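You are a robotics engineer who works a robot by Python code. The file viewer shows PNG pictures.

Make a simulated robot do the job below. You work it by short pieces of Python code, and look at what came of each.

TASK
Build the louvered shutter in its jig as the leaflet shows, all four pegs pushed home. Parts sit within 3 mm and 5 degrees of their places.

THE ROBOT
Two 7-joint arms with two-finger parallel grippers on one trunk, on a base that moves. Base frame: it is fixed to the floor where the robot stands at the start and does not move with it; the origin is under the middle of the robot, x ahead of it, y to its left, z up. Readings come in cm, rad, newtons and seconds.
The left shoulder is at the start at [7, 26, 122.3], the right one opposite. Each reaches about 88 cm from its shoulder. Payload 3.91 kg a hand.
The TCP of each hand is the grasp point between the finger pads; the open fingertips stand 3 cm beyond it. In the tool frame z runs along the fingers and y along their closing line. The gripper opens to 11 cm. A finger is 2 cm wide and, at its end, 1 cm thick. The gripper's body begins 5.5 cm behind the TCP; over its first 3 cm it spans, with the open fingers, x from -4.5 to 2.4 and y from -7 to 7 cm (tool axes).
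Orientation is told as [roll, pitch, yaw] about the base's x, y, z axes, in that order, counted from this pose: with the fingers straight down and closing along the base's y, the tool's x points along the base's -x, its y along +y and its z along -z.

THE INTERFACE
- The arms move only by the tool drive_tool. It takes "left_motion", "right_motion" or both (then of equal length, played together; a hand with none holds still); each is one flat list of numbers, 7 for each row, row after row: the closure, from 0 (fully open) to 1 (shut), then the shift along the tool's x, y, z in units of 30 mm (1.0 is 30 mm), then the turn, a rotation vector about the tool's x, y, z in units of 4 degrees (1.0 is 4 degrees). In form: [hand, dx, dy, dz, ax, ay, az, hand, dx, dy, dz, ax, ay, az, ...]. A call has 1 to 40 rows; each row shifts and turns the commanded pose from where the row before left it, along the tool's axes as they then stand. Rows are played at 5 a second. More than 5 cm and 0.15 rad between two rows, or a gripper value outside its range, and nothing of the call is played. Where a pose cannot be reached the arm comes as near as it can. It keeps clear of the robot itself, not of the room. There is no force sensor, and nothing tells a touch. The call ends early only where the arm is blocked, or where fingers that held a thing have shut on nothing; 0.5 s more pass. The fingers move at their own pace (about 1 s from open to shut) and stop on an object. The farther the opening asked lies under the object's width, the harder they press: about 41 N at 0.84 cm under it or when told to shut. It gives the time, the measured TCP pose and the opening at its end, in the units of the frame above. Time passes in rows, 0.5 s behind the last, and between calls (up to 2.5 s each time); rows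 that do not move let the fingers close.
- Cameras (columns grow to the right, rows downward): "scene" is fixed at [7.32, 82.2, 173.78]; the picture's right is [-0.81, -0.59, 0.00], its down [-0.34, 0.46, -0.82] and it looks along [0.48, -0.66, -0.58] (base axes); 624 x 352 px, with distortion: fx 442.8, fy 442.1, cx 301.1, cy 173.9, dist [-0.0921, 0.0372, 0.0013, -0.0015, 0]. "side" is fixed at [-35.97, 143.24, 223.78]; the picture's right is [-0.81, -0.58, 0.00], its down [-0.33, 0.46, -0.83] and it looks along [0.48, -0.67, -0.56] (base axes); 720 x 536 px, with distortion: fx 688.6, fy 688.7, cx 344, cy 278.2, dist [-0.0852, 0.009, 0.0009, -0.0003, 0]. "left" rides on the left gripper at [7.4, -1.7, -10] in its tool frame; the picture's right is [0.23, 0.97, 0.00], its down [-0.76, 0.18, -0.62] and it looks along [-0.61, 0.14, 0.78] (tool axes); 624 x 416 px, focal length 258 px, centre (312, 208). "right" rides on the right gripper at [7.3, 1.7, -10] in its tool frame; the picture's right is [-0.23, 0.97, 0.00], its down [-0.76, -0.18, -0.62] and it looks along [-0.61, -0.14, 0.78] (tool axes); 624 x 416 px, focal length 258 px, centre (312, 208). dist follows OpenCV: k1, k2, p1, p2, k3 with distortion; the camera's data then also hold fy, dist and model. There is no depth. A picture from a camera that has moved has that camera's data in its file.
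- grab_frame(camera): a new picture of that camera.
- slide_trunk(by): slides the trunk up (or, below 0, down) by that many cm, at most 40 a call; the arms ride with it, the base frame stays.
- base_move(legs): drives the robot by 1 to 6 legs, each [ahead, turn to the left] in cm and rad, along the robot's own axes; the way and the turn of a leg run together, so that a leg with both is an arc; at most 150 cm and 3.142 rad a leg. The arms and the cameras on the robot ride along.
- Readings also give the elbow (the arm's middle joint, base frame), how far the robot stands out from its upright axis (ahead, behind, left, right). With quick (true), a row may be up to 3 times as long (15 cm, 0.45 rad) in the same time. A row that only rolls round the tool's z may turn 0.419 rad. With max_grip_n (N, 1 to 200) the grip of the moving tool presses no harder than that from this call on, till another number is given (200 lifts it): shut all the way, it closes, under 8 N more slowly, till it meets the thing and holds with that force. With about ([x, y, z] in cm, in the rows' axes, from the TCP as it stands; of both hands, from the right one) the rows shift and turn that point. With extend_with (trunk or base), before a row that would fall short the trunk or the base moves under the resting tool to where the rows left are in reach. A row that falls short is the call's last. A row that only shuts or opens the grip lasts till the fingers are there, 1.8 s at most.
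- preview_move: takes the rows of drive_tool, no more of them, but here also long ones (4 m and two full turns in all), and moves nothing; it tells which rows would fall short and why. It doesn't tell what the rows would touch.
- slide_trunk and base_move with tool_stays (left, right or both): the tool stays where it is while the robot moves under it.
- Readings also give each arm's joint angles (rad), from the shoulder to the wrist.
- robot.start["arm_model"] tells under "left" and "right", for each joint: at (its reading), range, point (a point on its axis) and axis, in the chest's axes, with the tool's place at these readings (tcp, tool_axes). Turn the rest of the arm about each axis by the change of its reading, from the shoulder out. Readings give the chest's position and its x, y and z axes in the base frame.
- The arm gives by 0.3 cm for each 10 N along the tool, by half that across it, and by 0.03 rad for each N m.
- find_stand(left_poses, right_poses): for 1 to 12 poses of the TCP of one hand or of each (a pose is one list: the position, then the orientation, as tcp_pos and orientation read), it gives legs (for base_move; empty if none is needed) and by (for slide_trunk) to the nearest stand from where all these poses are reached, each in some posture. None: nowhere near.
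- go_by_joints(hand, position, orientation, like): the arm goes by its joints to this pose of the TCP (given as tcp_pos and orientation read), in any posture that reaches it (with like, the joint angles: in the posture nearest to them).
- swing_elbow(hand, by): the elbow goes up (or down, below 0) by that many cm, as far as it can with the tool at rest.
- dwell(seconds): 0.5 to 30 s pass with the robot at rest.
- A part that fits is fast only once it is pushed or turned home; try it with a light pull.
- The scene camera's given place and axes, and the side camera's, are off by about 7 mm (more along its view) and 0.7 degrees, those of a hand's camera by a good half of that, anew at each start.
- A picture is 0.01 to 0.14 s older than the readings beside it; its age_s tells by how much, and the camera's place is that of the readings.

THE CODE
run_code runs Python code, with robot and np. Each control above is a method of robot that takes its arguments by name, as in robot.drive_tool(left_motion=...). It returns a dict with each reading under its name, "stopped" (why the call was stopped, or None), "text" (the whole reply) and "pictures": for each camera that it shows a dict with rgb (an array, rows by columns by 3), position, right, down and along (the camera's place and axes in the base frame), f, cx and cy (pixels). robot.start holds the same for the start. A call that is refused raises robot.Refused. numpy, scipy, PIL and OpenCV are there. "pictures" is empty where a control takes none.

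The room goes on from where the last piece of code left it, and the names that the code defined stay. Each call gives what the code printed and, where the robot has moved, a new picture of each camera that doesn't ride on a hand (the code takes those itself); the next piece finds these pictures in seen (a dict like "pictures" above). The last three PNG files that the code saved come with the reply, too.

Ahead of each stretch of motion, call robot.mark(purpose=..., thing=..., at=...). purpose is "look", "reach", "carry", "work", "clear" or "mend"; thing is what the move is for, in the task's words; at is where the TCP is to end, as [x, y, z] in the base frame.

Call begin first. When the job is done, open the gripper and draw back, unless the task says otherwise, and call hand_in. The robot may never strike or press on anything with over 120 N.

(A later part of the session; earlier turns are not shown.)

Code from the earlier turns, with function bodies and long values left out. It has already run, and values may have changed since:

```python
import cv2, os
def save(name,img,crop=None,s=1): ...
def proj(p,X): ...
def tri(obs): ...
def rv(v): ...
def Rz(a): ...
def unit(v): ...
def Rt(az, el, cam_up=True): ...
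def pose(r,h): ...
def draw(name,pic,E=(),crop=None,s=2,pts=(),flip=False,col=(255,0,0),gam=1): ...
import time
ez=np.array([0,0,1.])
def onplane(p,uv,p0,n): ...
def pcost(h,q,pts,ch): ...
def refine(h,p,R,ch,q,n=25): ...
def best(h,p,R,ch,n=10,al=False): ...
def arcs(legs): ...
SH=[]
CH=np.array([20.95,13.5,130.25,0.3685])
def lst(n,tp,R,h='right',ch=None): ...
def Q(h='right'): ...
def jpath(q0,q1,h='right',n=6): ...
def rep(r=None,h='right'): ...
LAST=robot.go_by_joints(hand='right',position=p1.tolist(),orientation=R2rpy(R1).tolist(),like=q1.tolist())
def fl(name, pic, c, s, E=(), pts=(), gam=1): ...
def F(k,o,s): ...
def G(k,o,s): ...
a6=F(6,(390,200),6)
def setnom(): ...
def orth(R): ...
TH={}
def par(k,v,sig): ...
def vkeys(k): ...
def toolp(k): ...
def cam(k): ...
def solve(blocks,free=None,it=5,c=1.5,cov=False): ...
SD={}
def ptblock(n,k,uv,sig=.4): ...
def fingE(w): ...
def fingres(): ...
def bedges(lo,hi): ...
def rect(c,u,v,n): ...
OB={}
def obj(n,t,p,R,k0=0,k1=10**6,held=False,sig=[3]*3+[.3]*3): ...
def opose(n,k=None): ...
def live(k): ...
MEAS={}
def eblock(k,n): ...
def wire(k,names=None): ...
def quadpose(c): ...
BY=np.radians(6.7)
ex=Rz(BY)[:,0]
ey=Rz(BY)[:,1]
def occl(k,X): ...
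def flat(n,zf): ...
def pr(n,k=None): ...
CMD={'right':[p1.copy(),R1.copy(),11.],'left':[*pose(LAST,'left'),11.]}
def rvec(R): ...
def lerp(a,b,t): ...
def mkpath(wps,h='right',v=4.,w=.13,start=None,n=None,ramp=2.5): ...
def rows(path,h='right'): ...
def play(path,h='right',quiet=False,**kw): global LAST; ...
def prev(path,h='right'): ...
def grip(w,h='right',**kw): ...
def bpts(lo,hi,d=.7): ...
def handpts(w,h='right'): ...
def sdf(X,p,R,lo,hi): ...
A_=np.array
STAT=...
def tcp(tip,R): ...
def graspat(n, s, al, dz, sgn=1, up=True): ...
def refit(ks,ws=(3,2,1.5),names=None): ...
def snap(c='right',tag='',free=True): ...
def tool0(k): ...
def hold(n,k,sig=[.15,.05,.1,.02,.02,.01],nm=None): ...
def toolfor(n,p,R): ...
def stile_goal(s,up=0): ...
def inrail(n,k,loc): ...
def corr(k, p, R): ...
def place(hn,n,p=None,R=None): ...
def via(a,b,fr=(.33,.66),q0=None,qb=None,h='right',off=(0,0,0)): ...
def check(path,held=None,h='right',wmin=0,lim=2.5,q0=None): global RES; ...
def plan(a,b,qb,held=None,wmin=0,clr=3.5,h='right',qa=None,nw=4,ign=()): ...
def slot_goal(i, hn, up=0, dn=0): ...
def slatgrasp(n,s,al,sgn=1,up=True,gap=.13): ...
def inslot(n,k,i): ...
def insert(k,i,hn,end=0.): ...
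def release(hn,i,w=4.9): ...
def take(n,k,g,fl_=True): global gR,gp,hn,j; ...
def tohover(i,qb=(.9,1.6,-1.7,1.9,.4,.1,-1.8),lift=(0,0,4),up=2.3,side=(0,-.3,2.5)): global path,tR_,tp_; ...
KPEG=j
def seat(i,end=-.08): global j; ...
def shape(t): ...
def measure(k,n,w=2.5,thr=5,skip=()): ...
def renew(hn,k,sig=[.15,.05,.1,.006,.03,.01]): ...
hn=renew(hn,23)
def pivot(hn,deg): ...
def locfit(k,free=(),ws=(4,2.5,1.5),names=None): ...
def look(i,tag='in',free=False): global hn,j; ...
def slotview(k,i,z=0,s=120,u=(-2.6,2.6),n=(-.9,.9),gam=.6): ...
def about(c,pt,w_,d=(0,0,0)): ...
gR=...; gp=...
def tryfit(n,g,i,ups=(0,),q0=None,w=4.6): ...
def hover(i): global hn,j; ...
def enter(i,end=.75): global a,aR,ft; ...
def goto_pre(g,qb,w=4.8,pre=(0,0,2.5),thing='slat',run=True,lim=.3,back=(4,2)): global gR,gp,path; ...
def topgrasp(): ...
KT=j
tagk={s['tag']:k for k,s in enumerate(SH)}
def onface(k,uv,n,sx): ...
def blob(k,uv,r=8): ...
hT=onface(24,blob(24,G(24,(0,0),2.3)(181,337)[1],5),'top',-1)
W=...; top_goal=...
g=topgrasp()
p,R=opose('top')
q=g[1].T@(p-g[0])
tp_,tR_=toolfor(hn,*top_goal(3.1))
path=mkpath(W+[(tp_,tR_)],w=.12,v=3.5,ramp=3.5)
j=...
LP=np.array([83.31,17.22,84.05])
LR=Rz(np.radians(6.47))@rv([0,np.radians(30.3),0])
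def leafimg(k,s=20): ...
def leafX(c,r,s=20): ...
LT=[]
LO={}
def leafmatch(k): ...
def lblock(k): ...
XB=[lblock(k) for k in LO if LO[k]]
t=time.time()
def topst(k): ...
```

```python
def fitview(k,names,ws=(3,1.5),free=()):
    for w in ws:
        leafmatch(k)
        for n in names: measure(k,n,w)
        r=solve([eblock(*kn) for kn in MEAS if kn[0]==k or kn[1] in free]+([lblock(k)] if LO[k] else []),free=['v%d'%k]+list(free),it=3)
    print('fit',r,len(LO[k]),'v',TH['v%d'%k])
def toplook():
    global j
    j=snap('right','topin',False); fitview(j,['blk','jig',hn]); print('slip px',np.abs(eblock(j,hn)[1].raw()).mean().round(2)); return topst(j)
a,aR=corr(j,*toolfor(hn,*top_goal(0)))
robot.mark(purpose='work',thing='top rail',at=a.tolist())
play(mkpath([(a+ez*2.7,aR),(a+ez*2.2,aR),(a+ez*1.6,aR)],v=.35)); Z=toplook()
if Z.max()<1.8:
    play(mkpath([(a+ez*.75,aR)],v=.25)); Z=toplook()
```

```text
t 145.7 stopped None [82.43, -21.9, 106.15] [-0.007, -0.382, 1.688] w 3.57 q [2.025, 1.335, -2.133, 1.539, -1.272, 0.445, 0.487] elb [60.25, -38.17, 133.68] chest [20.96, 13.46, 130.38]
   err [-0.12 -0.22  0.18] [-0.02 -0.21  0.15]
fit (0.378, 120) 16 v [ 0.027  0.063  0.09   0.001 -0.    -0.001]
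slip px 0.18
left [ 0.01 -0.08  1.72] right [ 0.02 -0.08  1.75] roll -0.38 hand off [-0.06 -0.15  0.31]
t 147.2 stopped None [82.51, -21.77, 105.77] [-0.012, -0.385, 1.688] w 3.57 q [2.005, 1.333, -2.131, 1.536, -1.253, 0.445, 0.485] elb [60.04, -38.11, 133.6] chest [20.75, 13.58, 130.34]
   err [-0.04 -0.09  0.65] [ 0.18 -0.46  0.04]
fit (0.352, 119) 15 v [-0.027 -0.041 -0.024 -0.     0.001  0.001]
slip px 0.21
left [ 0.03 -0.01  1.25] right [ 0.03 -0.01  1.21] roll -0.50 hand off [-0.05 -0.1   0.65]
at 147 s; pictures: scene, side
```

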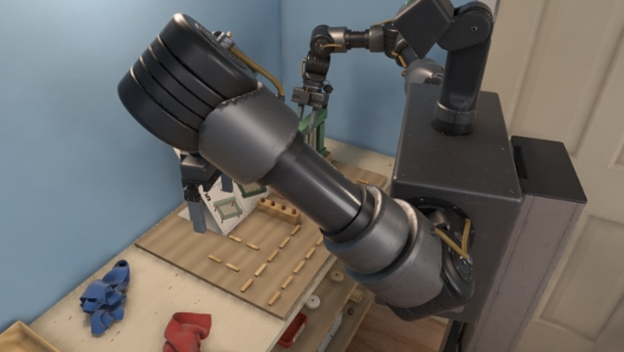

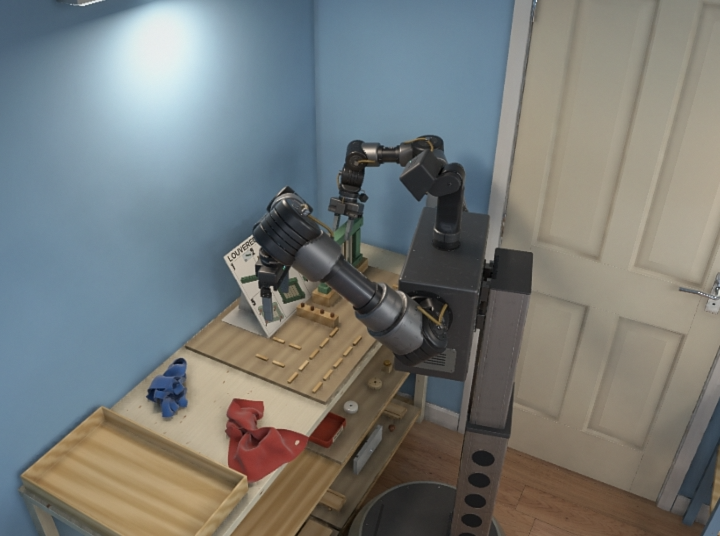

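```python
c=tuple(CMD['right']); ct=top_goal(1.2)[0]
def wig(c,ct,r=.2,yaw=.6,n=8,dz=0):
    out=[]
    for i in range(1,n+1):
        t=2*np.pi*i/(n-2); e=min(1,i/1.5,(n-i)/1.5); out.append(about(c,ct,ez*yaw*np.sin(t)*e,(ex*np.cos(t)+ey*np.sin(t))*r*e-ez*dz*i/n))
    return out
play(wig(c,ct)); Z=toplook()
```

```text
t 148.9 stopped None [82.52, -21.79, 105.77] [-0.008, -0.385, 1.687] w 3.57 q [2.0, 1.33, -2.126, 1.529, -1.258, 0.45, 0.48] elb [60.49, -38.15, 133.42] chest [20.74, 13.58, 130.32]
   err [-0.03 -0.11  0.65] [ 0.16 -0.25  0.07]
fit (0.36, 116) 15 v [-0.005  0.053  0.018 -0.    -0.     0.001]
slip px 0.2
left [0.05 0.04 1.26] right [0.1  0.04 1.21] roll -0.38 hand off [ 0.   -0.05  0.65]
at 149 s; pictures: scene, side
```

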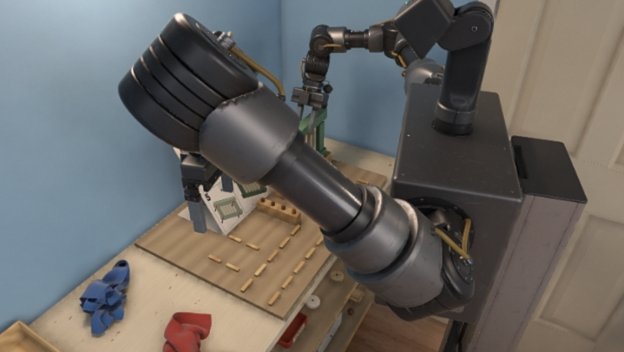

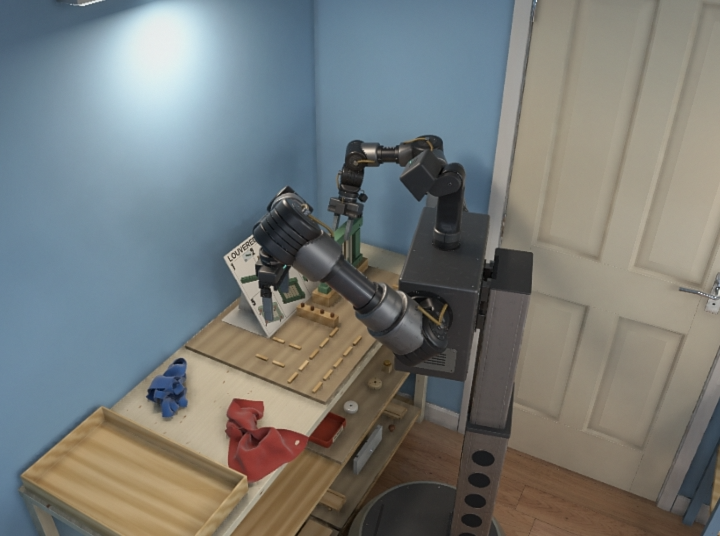

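```python
play([about(c,ct,ez*y) for y in(1,2,.7,-.7,-2,-1)]+wig(c,ct,.4,0,9,.1)); Z=toplook()
```

```text
t 152.3 stopped None [82.51, -21.69, 105.63] [-0.011, -0.371, 1.687] w 3.57 q [1.988, 1.333, -2.105, 1.539, -1.264, 0.428, 0.49] elb [60.27, -37.96, 133.34] chest [20.74, 13.6, 130.32]
   err [-0.04 -0.01  0.61] [-0.62 -0.5   0.01]
fit (0.46, 119) 15 v [-0.026  0.029  0.001  0.001  0.001  0.   ]
slip px 0.29
left [0.08 0.03 1.03] right [0.07 0.03 1.25] roll -0.53 hand off [-0.   -0.01  0.67]
at 152 s; pictures: scene, side
```

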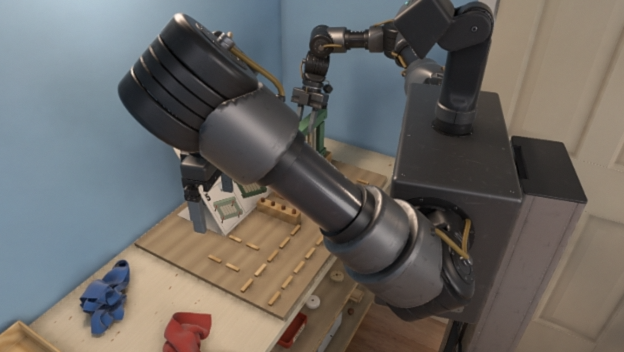

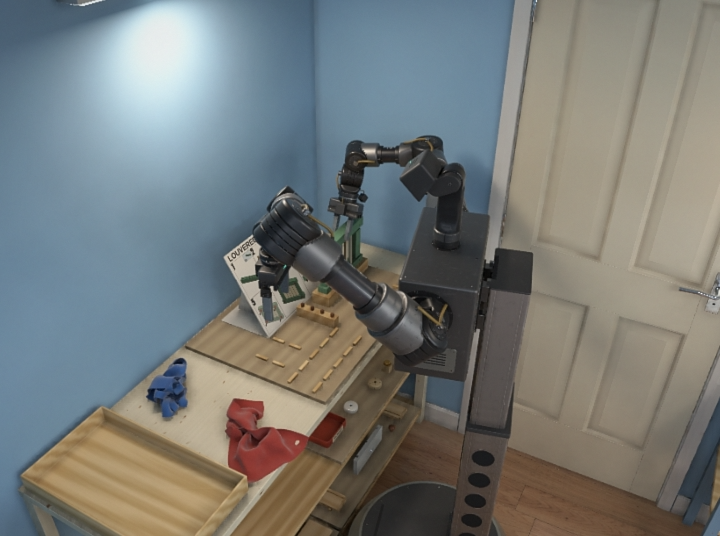

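```python
c=tuple(CMD['right']); cl=ct+ey*10.5
play([about(c,cl,ez*y,ey*d) for y,d in((1.2,0),(2,-.35),(.8,-.4),(-.8,0),(-2,.35),(-1,.4),(0,0))]); Z=toplook()
```

```text
t 154.2 stopped None [82.5, -21.87, 105.12] [-0.002, -0.381, 1.679] w 3.57 q [2.012, 1.328, -2.161, 1.538, -1.232, 0.447, 0.497] elb [60.17, -37.83, 133.66] chest [20.99, 13.34, 130.33]
   err [-0.05 -0.19  0.1 ] [-0.11  0.04 -0.26]
fit (0.524, 115) 14 v [-0.01   0.085  0.001 -0.     0.     0.002]
slip px 0.53
left [ 0.08 -0.02  0.61] right [ 0.02 -0.02  0.65] roll -0.06 hand off [-0.   -0.09  0.16]
at 154 s; pictures: scene, side
```

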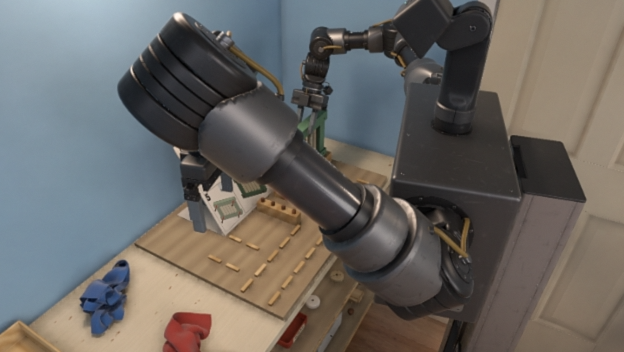

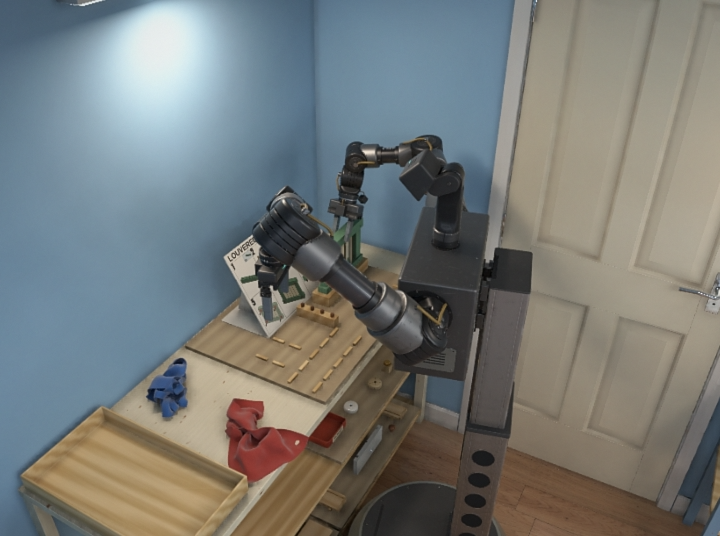

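```python
play(mkpath([(a-ez*.6,aR)],v=.4)); Z=toplook()
print(Z)
r=robot.grab_frame(camera='scene'); save('b.png',r['pictures']['scene']['rgb'],(250,60,400,200),6)
# peg geometry from the close picture taken earlier
fl('a.png',cam(KPEG),(20,230,624,416),2.4,gam=.7); fl('c.png',cam(20),(280,320,560,416),5,gam=.7);
```

```text
t 155.7 stopped None [82.6, -21.8, 104.56] [-0.002, -0.392, 1.679] w 3.57 q [1.986, 1.328, -2.161, 1.522, -1.208, 0.459, 0.487] elb [60.58, -37.91, 133.26] chest [20.78, 13.48, 130.26]
   err [ 0.05 -0.12  0.79] [ 0.52  0.11 -0.26]
fit (0.598, 112) 13 v [-0.038  0.    -0.059 -0.     0.     0.002]
slip px 0.53
left [ 0.07 -0.02  0.13] right [-0.01 -0.02 -0.08] roll -0.09 hand off [-0.03 -0.13  0.79]
[ 0.128 -0.081]
at 156 s; pictures: scene, side, b.png, a.png, c.png
```

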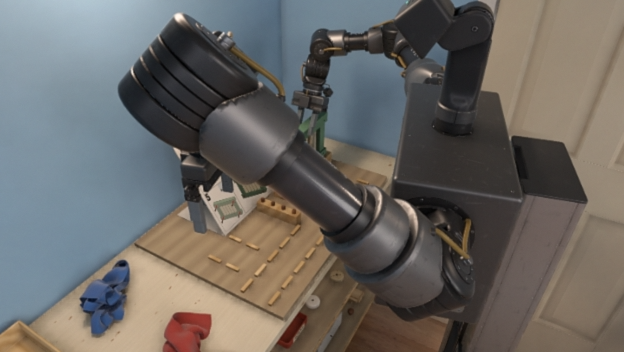

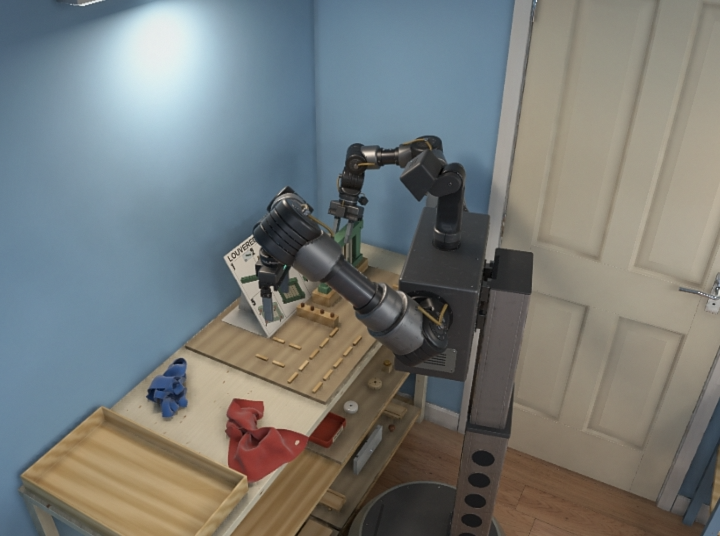

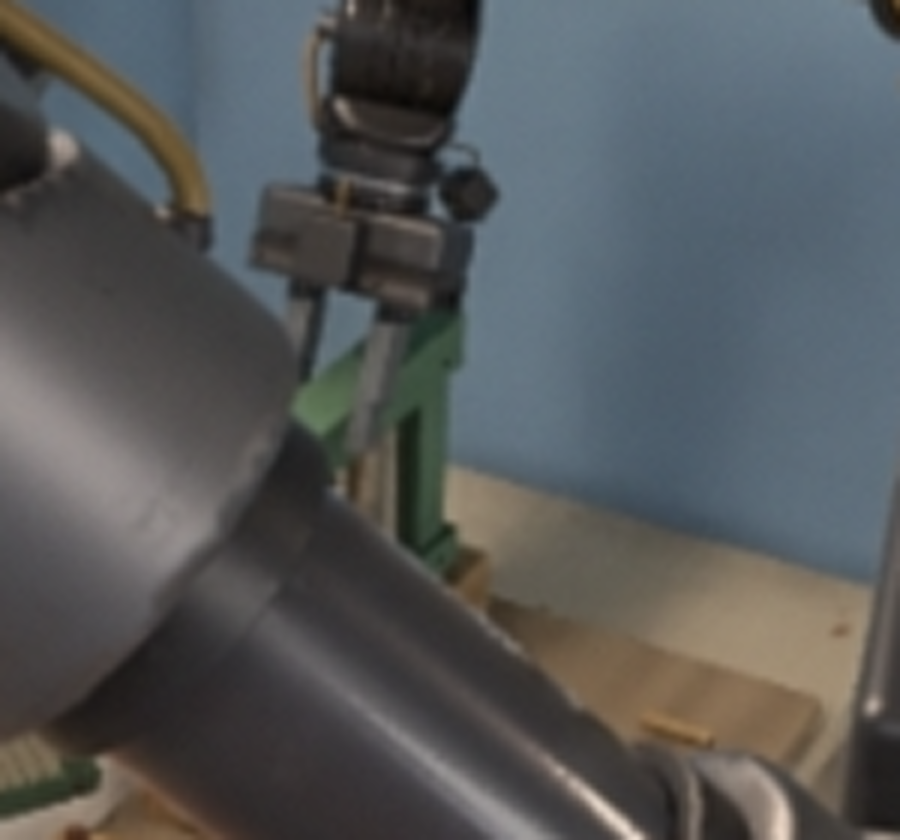

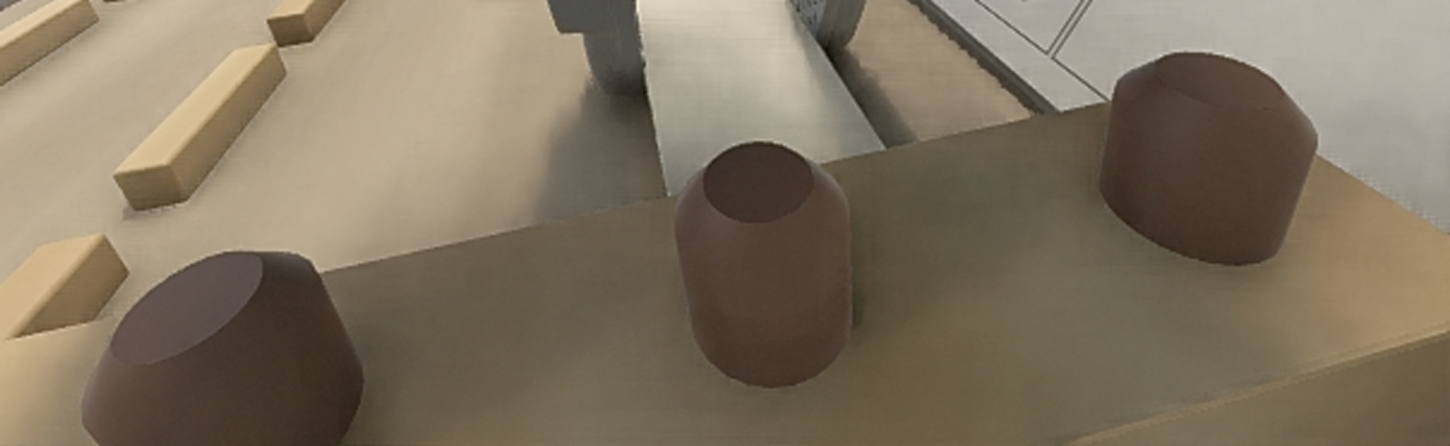

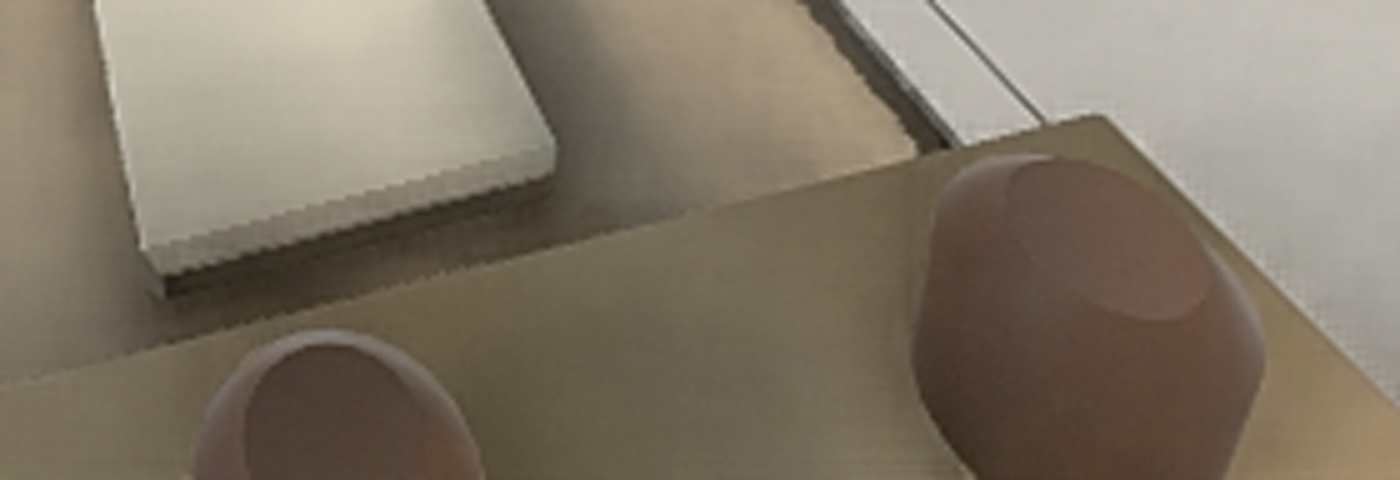

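```python
fa=F(KPEG,(20,230),2.4); fc=F(20,(280,320),5); zb_=TH['blk'][2]; bp,bR=opose('blk')
for o in ([fa(758,182),fc(335,432)],[fa(1221,82),fc(1108,240)]):
    X,e=tri([(cam(k),u) for k,u in o]); print(X,(X-bp)@bR,e)
def circ(c,ax,r,n=24):
    u=unit(np.cross(ax,[.3,.5,.8])); v=np.cross(ax,u); X=[c+r*(u*np.cos(t)+v*np.sin(t)) for t in np.linspace(0,2*np.pi,n+1)]; return list(zip(X,X[1:]))
PEG=[bp+bR[:,0]*s for s in(-5.85,-1.95,1.95,5.85)]
E=sum([circ(p,ez,.6)+circ(p+ez*1.1,ez,.6)+circ(p+ez*1.4,ez,.36) for p in PEG],[])
fl('a.png',cam(KPEG),(20,230,624,416),2.4,E,gam=.7); draw('b.png',cam(37),E,(110,120,200,210),9)
rp,rR=opose('rail'); ex=unit(rR[:,0]*[1,1,0]); ey=np.cross(ez,ex); BY=np.arctan2(ex[1],ex[0])
HOLE={'BL':rp-ex*1.78+ey*10.5-ez*1.19,'BR':rp-ex*1.78-ey*10.5-ez*1.19,'TL':rp-ex*1.78+ey*10.5+ez*12.19,'TR':rp-ex*1.78-ey*10.5+ez*12.19}
def sc_(tp,R,ch):
    o=[b for b in best('right',tp-3*R[:,2],R,ch,14,True) if b[2][2]<1.2]; return '%5.2f'%(-.15*np.log(o[0][0]) if o else -1)
for dz in(0,11):
    ch=CH+[0,0,dz,0]
    for be,ph in((10,0),(20,0),(35,0),(50,0),(25,45),(25,90),(40,60)):
        print(dz,be,ph,' '.join(k+sc_(HOLE[k]-ex*d,rv(ex*np.radians(ph))@Rt(6.5,be),ch) for k in HOLE for d in(0,5)))
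    for az in(6.5,-83.5): print(dz,'pick',az,' '.join(sc_(p,Rt(az,90+be),ch) for p in(PEG[0],PEG[3]) for be in(10,25,40)))
```

```text
[78.616  0.672 88.118] [1.945 0.286 1.023] [0.022 0.022]
[82.428  0.894 88.344] [5.757 0.07  1.248] [0.037 0.037]
0 10 0 BL-0.03 BL-0.02 BR 0.15 BR 0.16 TL 0.05 TL-0.03 TR 0.36 TR 0.30
0 20 0 BL 0.16 BL 0.12 BR 0.35 BR 0.30 TL 0.05 TL-1.00 TR 0.36 TR 0.29
0 35 0 BL 0.32 BL 0.20 BR 0.48 BR 0.42 TL 0.05 TL-1.00 TR 0.38 TR 0.29
0 50 0 BL 0.34 BL 0.22 BR 0.50 BR 0.46 TL 0.05 TL-1.00 TR 0.40 TR 0.30
0 25 45 BL 0.29 BL 0.27 BR 0.39 BR 0.35 TL 0.19 TL 0.08 TR 0.37 TR 0.33
0 25 90 BL-0.09 BL-0.06 BR 0.09 BR 0.10 TL 0.33 TL 0.24 TR 0.32 TR 0.29
0 40 60 BL 0.43 BL 0.39 BR 0.10 BR 0.08 TL 0.33 TL 0.22 TR 0.06 TR 0.06
0 pick 6.5  0.29  0.26  0.16  0.29  0.14 -1.00
0 pick -83.5  0.34  0.45  0.57  0.43  0.57  0.71
11 10 0 BL 0.13 BL 0.14 BR 0.27 BR 0.27 TL 0.26 TL 0.18 TR 0.44 TR 0.37
11 20 0 BL 0.32 BL 0.30 BR 0.48 BR 0.43 TL 0.26 TL 0.15 TR 0.45 TR 0.39
11 35 0 BL 0.55 BL 0.45 BR 0.67 BR 0.57 TL 0.28 TL 0.16 TR 0.49 TR 0.41
11 50 0 BL 0.62 BL 0.52 BR 0.69 BR 0.61 TL 0.29 TL 0.16 TR 0.50 TR 0.44
11 25 45 BL 0.43 BL 0.42 BR 0.51 BR 0.49 TL 0.45 TL 0.35 TR 0.46 TR 0.41
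11 25 90 BL 0.09 BL 0.10 BR 0.16 BR 0.20 TL 0.57 TL 0.48 TR 0.37 TR 0.35
11 40 60 BL 0.57 BL 0.53 BR 0.10 BR 0.10 TL 0.53 TL 0.44 TR 0.10 TR 0.07
11 pick 6.5  0.39  0.32  0.14  0.36  0.16 -1.00
11 pick -83.5  0.53  0.67  0.80  0.20  0.68  0.78
at 156 s; pictures: a.png, b.png
```

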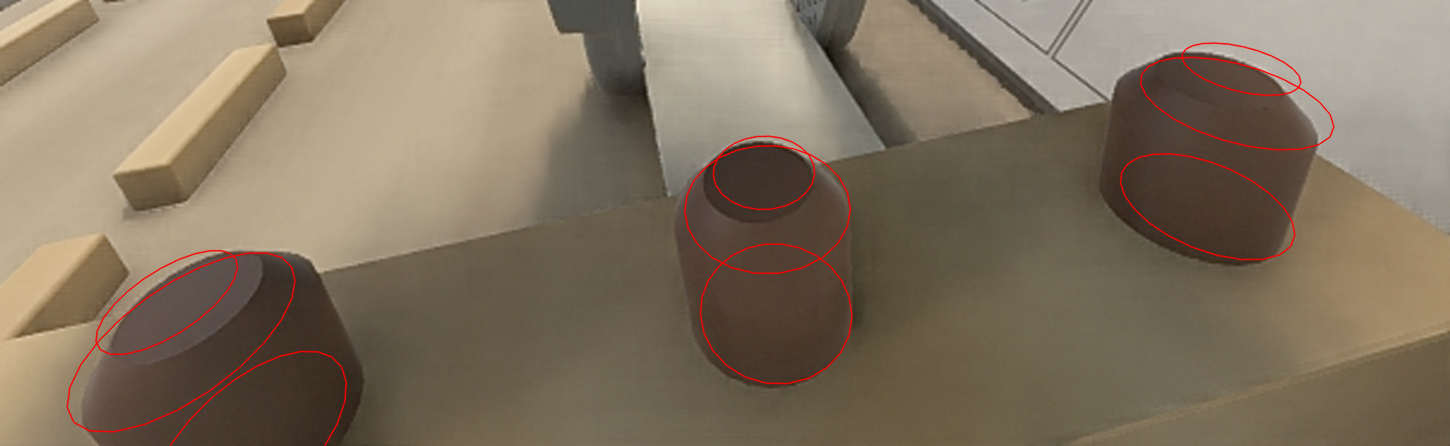

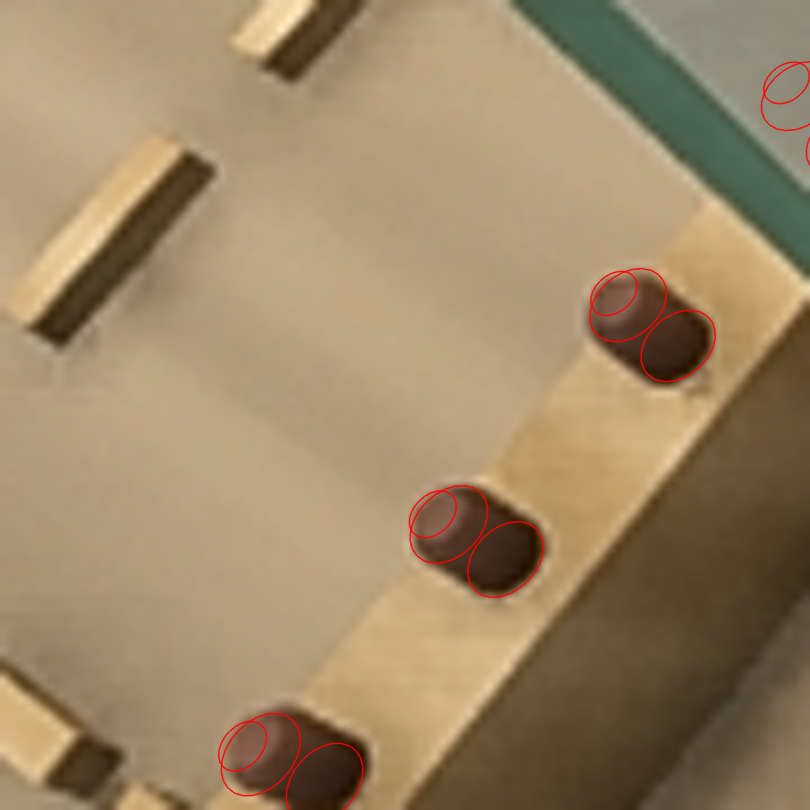

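```python
robot.mark(purpose='clear',thing='top rail',at=(a+ez*10).tolist())
play([(a-ez*.3,aR,0),(a-ez*.15,aR,0),(a-ez*.15,aR,5.2)])
place(hn,'top_in',*top_goal(0))
z0=LAST['chest position'][2]
LAST=robot.slide_trunk(by=10); rep(); CH[2]+=10
CMD['right'][0]=CMD['right'][0]+ez*10; print(pose(LAST,'right')[0]-CMD['right'][0]); CMD['left']=[*pose(LAST,'left'),11.]
j=snap('right','topup',False); fitview(j,['blk','jig','top_in'],free=['top_in']); print(inrail('top_in',j,[[0,10.5,0],[0,-10.5,0]])[0])
fl('a.png',cam(j),(0,100,624,416),2.3,wire(j),gam=.8)
PEG=[bp+bR[:,0]*s for s in(-5.7,-1.9,1.9,5.7)]
def peggrasp(p,az,be,hA,sA=.08):
    T=Rt(az,90+be); hh=Rz(np.radians(az))[:,0]; A=p+hh*hA+ez*sA; return A-T@[1,0,3],T
def pegtool(g,p,hole,ph=0,out=0):
    # tool pose with the head's base 'out' cm before the hole
    q=g[1].T@(p-g[0]); be=np.degrees(np.arcsin(-g[1][2,0])); T=rv(ex*np.radians(ph))@Rt(np.degrees(BY),be); return HOLE[hole]-ex*out-T@q,T
STAT.pop('blk')
for i,p in enumerate(PEG): STAT['peg%d'%i]=(p,Rz(BY),A_([-.6,-.6,0]),A_([.6,.6,1.4]))
for i,az,be,hA,hole,ph in((0,6.5,15,1,'BL',0),(0,-30,15,1,'BL',12),(1,6.5,15,1,'BR',0),(1,-20,15,1,'BR',0),(2,-140,25,.5,'TL',45),(2,-150,25,.5,'TR',45),(3,-150,25,.5,'TL',70),(3,-160,25,.5,'TR',60)):
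    g=peggrasp(PEG[i],az,be,hA); print(i,az,hole); check([(*g,2.6)],q0=np.array([1.3,1.,-1.8,1.5,-.9,0,np.radians(-az-30)]),lim=2.5)
    check([(*pegtool(g,PEG[i],hole,ph,o),1.25) for o in(4.5,0)],q0=np.array([.5,1.1,-1.8,1.9,1.,-.8,-2+np.radians(ph)]),lim=2.5)
```

```text
t 156.7 stopped None [82.58, -21.73, 104.45] [-0.007, -0.387, 1.681] w 5.18 q [1.988, 1.333, -2.157, 1.536, -1.208, 0.445, 0.494] elb [60.15, -37.96, 133.42] chest [21.04, 13.37, 130.47]
   err [ 0.03 -0.05  0.23] [ 0.26 -0.18 -0.25]
t 158.5 stopped None [82.51, -21.72, 114.22] [-0.006, -0.387, 1.685] w 5.18 q [1.963, 1.335, -2.138, 1.534, -1.204, 0.438, 0.49] elb [60.53, -38.23, 143.59] chest [20.94, 13.38, 140.52]
[-0.045 -0.036  0.002]
fit (0.322, 210) 33 v [-0.017 -0.02   0.053  0.001  0.     0.   ]
[[  0.034  10.323  11.144]
 [  0.05  -10.677  11.065]]
0 6.5 BL
1 rows; ik err 0.000 margin 0.32 [ 1.22  0.69 -1.89  1.54 -1.14 -0.02 -0.47] fing-peg0 0.70@0 fing-peg1 1.93@0 fing-blk 0.08@0
2 rows; ik err 0.000 margin 0.04 [ 0.17  0.84 -1.48  1.55  1.31 -0.47 -2.23] fing-rail 0.08@1 fing-jig 0.12@1 fing-stL_in 0.76@1 fing-S1 1.03@1
0 -30 BL
1 rows; ik err 0.000 margin 0.48 [ 1.19  0.81 -1.86  1.62 -0.99 -0.03  0.09] fing-peg0 0.46@0 fing-peg1 0.84@0 fing-blk 0.08@0 body-top_in 1.96@0 cam-stL_in -0.58@0 cam-S1 2.41@0 cam-top_in 0.79@0
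2 rows; ik err 0.000 margin 0.03 [ 0.22  0.87 -1.58  1.53  1.31 -0.44 -1.96] body-board 1.99@1 fing-rail 0.08@1 fing-jig -0.20@1 fing-stL_in 0.74@1 fing-S1 0.90@1
1 6.5 BR
1 rows; ik err 0.000 margin 0.31 [ 1.24  0.63 -1.9   1.37 -1.15  0.06 -0.57] fing-peg0 2.37@0 fing-peg1 0.70@0 fing-peg2 1.93@0 fing-blk 0.08@0
2 rows; ik err 0.000 margin 0.06 [ 0.25  1.07 -1.82  1.12  1.28 -0.37 -1.51] fing-rail 0.08@1 fing-jig 0.10@1 fing-stR_in 0.70@1 fing-S5 2.50@1
1 -20 BR
1 rows; ik err 0.000 margin 0.42 [ 1.22  0.72 -1.87  1.43 -1.05  0.08 -0.15] fing-peg0 1.67@0 fing-peg1 0.50@0 fing-peg2 1.22@0 fing-blk 0.08@0 body-stL_in 1.57@0 body-top_in 0.77@0 cam-stL_in 1.78@0 cam-top_in 1.09@0
2 rows; ik err 0.000 margin 0.06 [ 0.25  1.07 -1.82  1.12  1.28 -0.37 -1.51] fing-rail 0.08@1 fing-jig 0.10@1 fing-stR_in 0.70@1 fing-S5 2.50@1
2 -140 TL
1 rows; ik err 0.000 margin 0.72 [ 1.07  0.95 -1.85  1.79 -0.46 -0.55  1.76] fing-peg1 1.12@0 fing-peg2 0.47@0 fing-peg3 1.03@0 fing-blk 0.08@0 body-top_in 1.85@0
2 rows; ik err 0.000 margin 0.17 [ 0.53  1.27 -1.86  2.03  1.15 -0.38 -1.38] fing-stL_in 0.85@1 fing-S1 1.14@1 fing-top_in 0.10@1
2 -150 TR
1 rows; ik err 0.000 margin 0.70 [ 1.08  0.92 -1.86  1.81 -0.5  -0.66  1.97] fing-peg1 1.48@0 fing-peg2 0.51@0 fing-peg3 1.38@0 fing-blk 0.08@0
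2 rows; ik err 0.000 margin 0.17 [ 0.43  1.47 -1.89  1.52  1.15  0.02 -0.78] fing-stR_in 0.84@1 fing-top_in 0.11@1
3 -150 TL
1 rows; ik err 0.000 margin 0.71 [ 1.11  0.88 -1.86  1.68 -0.52 -0.56  1.96] fing-peg2 1.48@0 fing-peg3 0.51@0 fing-blk 0.08@0 body-stL_in 1.97@0 body-top_in 1.30@0
2 rows; ik err 0.000 margin 0.09 [ 0.48  1.22 -1.87  1.88  1.26 -0.16 -0.92] fing-stL_in 0.71@1 fing-S1 1.51@1 fing-top_in 0.10@1
3 -160 TR
1 rows; ik err 0.000 margin 0.69 [ 1.13  0.84 -1.87  1.69 -0.59 -0.65  2.19] fing-peg2 1.69@0 fing-peg3 0.58@0 fing-blk 0.08@0 body-top_in 2.38@0
2 rows; ik err 0.000 margin 0.03 [ 0.38  1.4  -1.89  1.36  1.3   0.09 -0.45] fing-stR_in 0.68@1 fing-top_in 0.11@1
at 158 s; pictures: scene, side, a.png
```

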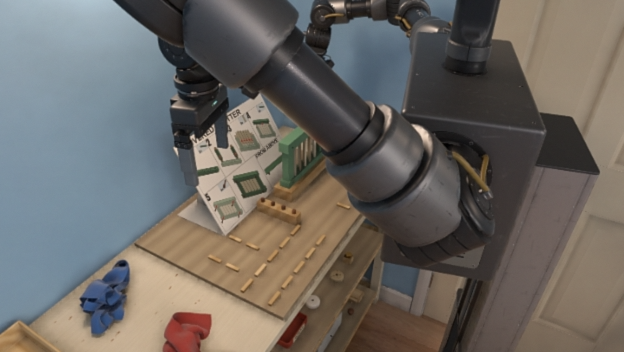

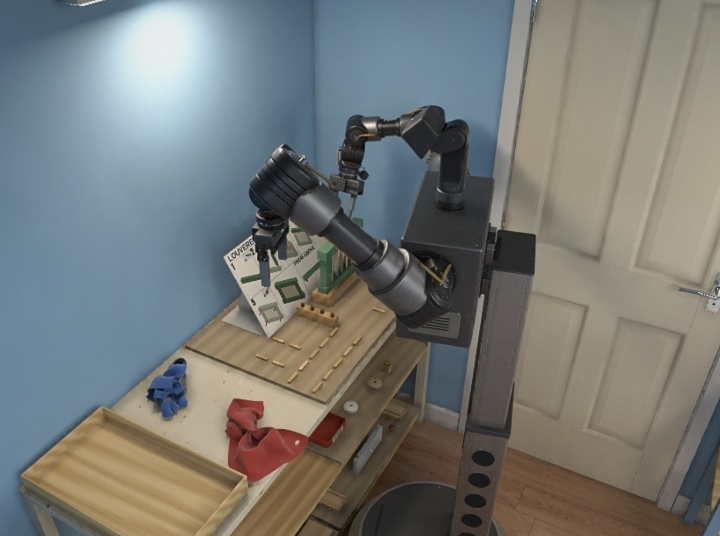

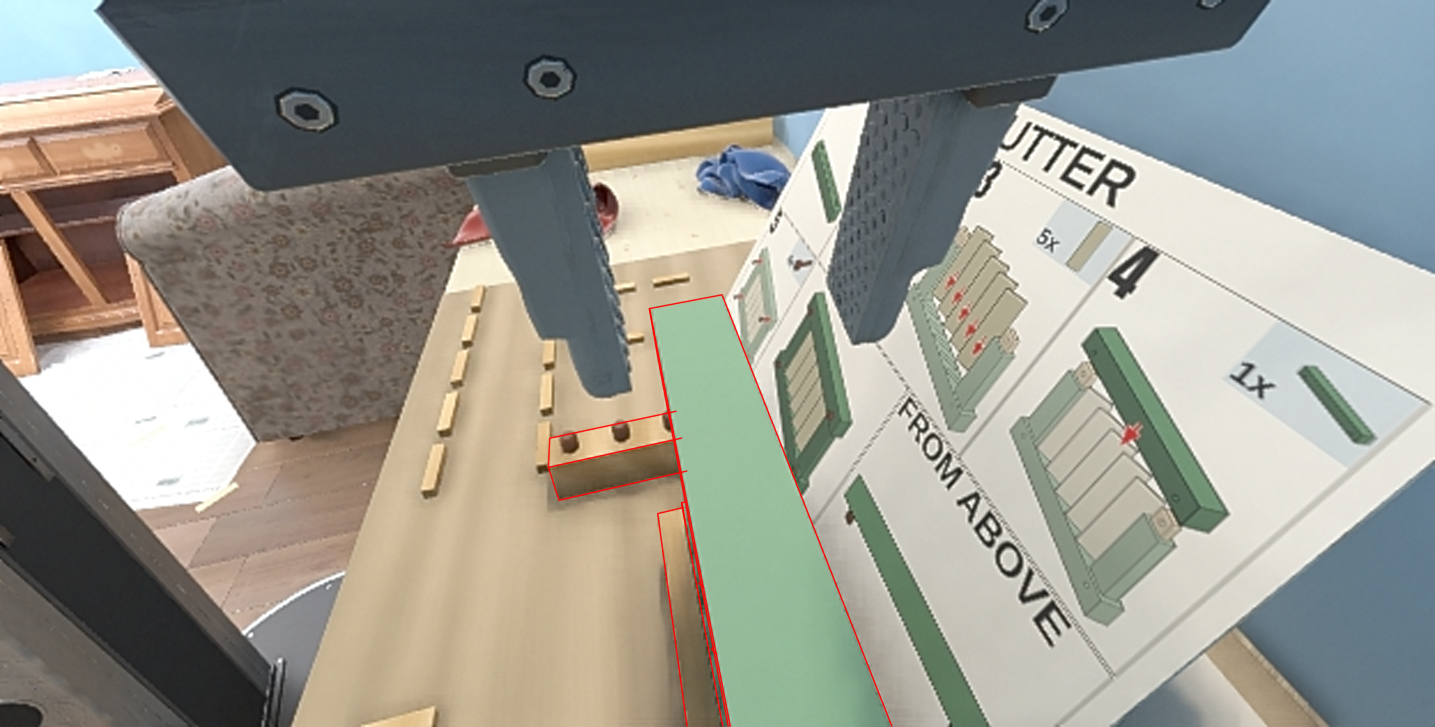

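```python
import inspect
ks=snap('scene','pre_peg');kd=snap('side','pre_peg');kr=snap('right','pre_peg')
draw('a.png',cam(ks),s=2);draw('b.png',cam(kd),s=2);draw('c.png',cam(kr),s=2,flip=True)
print(ks,kd,kr)
```

```text
60 61 62
at 158 s; pictures: a.png, b.png, c.png
```

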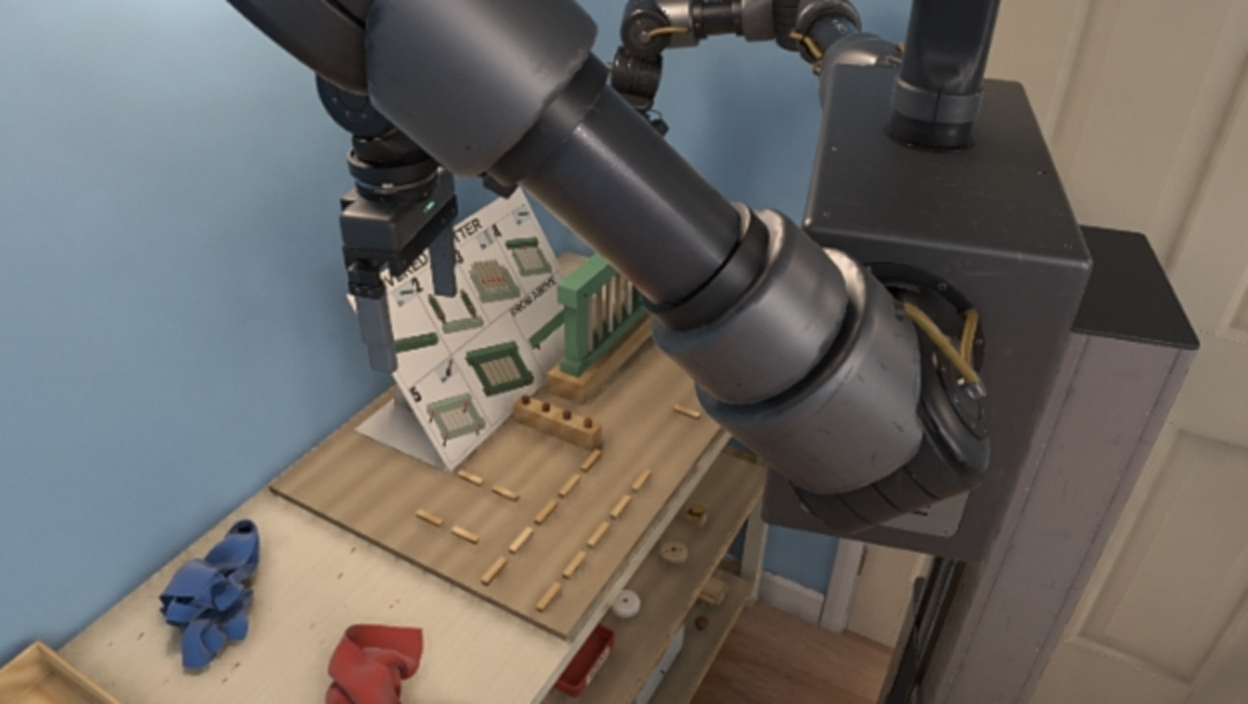

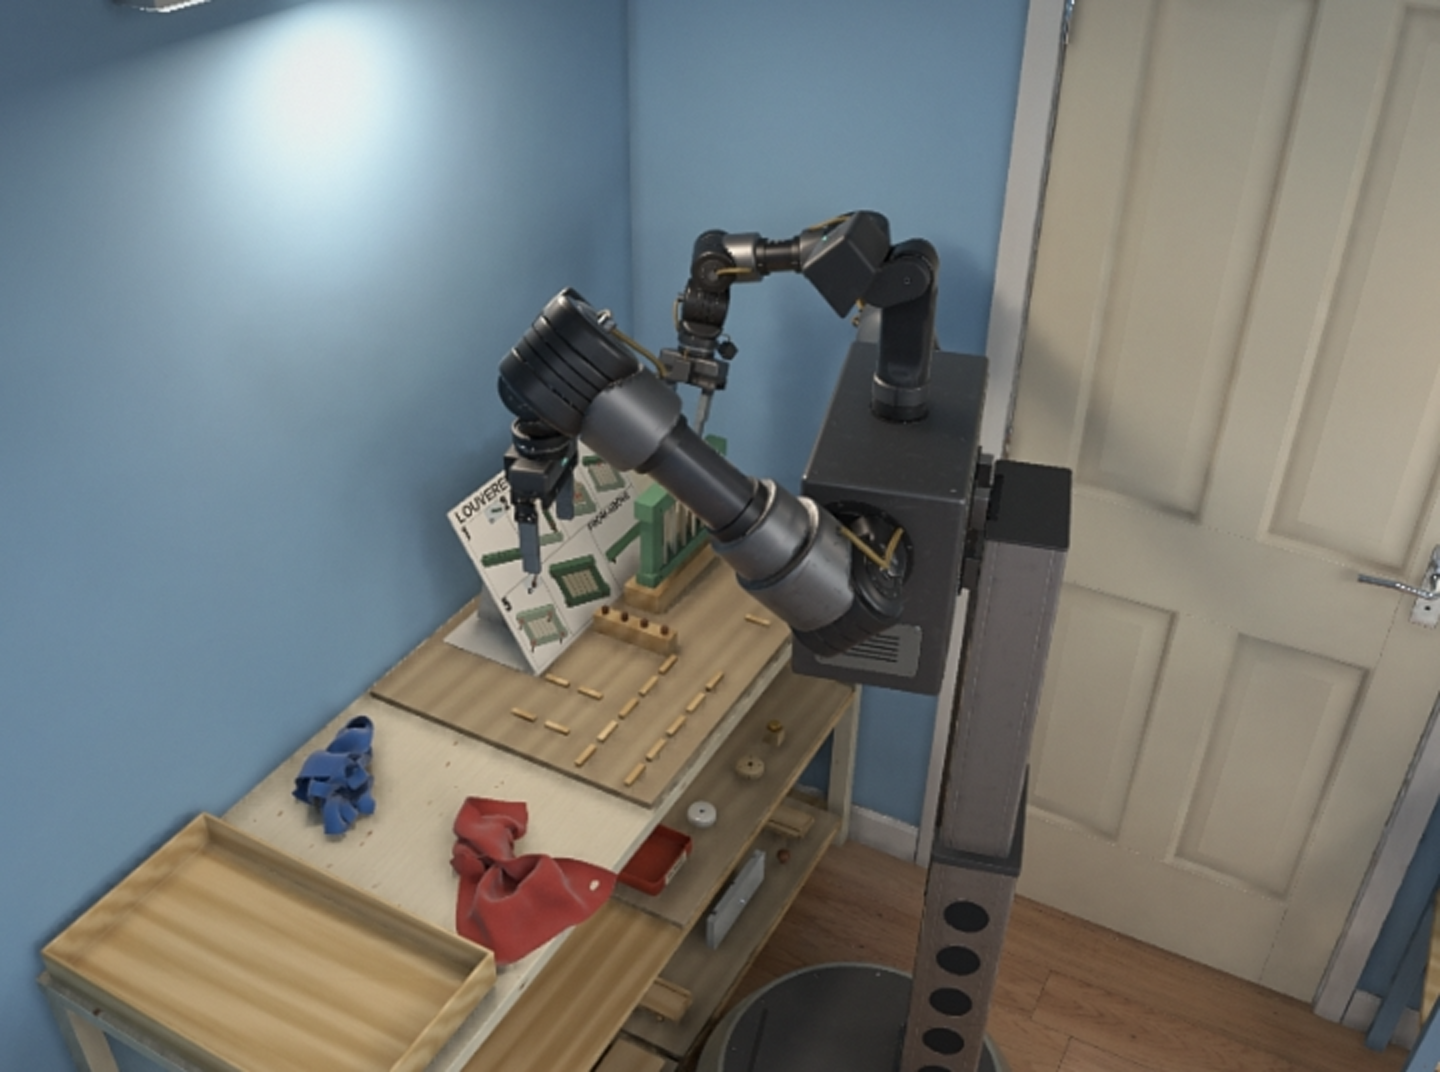

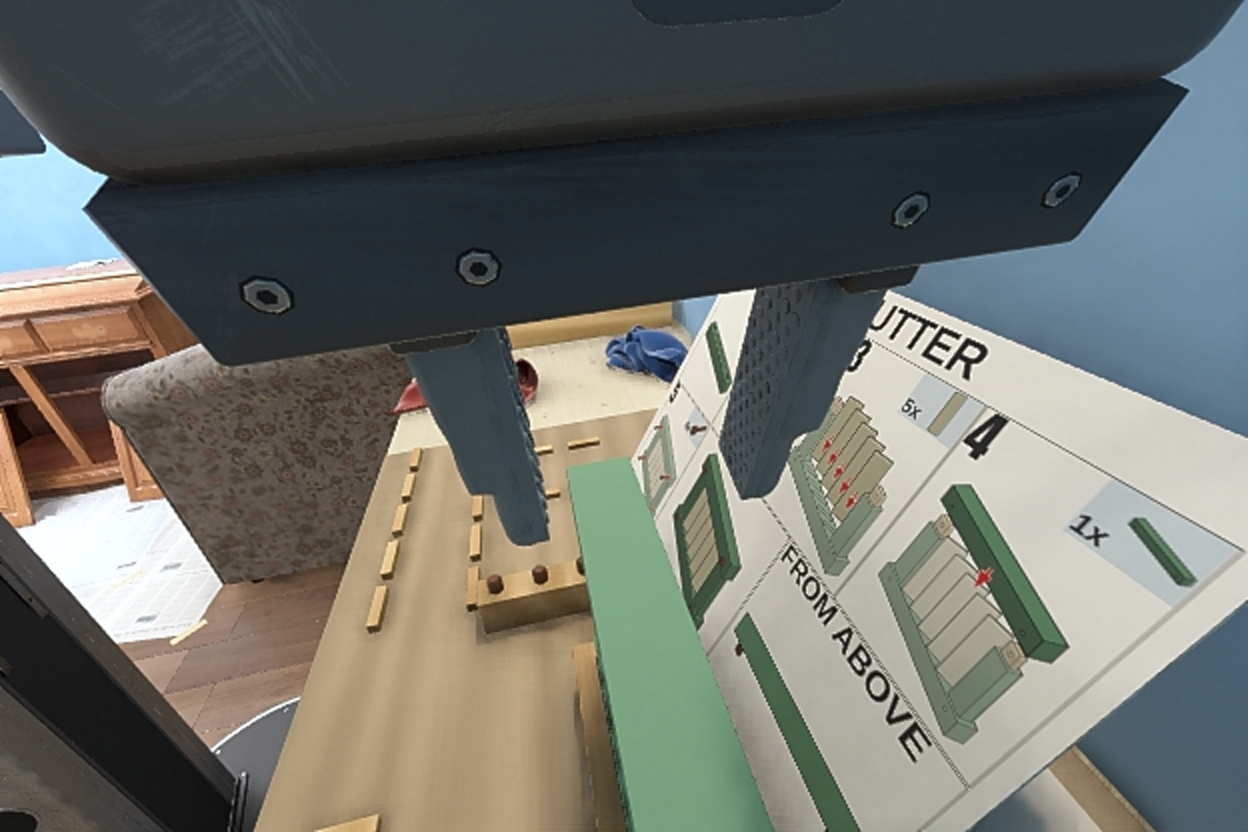

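```python
draw('a.png',cam(ks),crop=(250,110,350,230),s=8);draw('b.png',cam(kd),crop=(290,210,380,330),s=8)
g=peggrasp(PEG[0],6.5,15,1)
print(g, STAT.keys())
gp,gR=g; c0=tuple(CMD['right'])
qb=[1.22,.69,-1.89,1.54,-1.14,-.02,-.47]
W=plan(c0,(gp+[0,0,9],gR,2.8),qb,nw=4,clr=3.5)
for w_ in W: print(w_[0].round(1),w_[1][:,2].round(2))
path=mkpath(W[1:]+[(gp+[0,0,2.2],gR,2.8)],w=.145); d=check(path,lim=4); prev(path+[(gp,gR,2.8)])
```

```text
(array([71.859, -0.397, 90.332]), array([[ 0.96 ,  0.113, -0.257],
       [ 0.109, -0.994, -0.029],
       [-0.259,  0.   , -0.966]])) dict_keys(['board', 'wallR', 'wallB', 'leaf', 'peg0', 'peg1', 'peg2', 'peg3'])
[ 82.6 -21.7 114.2] [-0.04  0.37 -0.93]
[ 80.3 -16.8 112.8] [-0.14  0.32 -0.94]
[ 77.6 -12.3 111.5] [-0.23  0.24 -0.94]
[ 75.4  -7.8 108.6] [-0.27  0.15 -0.95]
[ 73.5  -3.6 104. ] [-0.28  0.06 -0.96]
[71.9 -0.4 99.3] [-0.26 -0.03 -0.97]
15 rows; ik err 0.000 margin 0.26 [ 1.46  0.63 -2.27  1.65 -0.89  0.11 -0.32] fing-top_in 2.95@6 body-top_in 3.55@14 cam-top_in 3.36@10 fing-peg0 1.25@14 fing-peg1 2.50@14 fing-blk 2.28@14
preview: every row is in reach
at 158 s; pictures: scene, side, a.png, b.png
```

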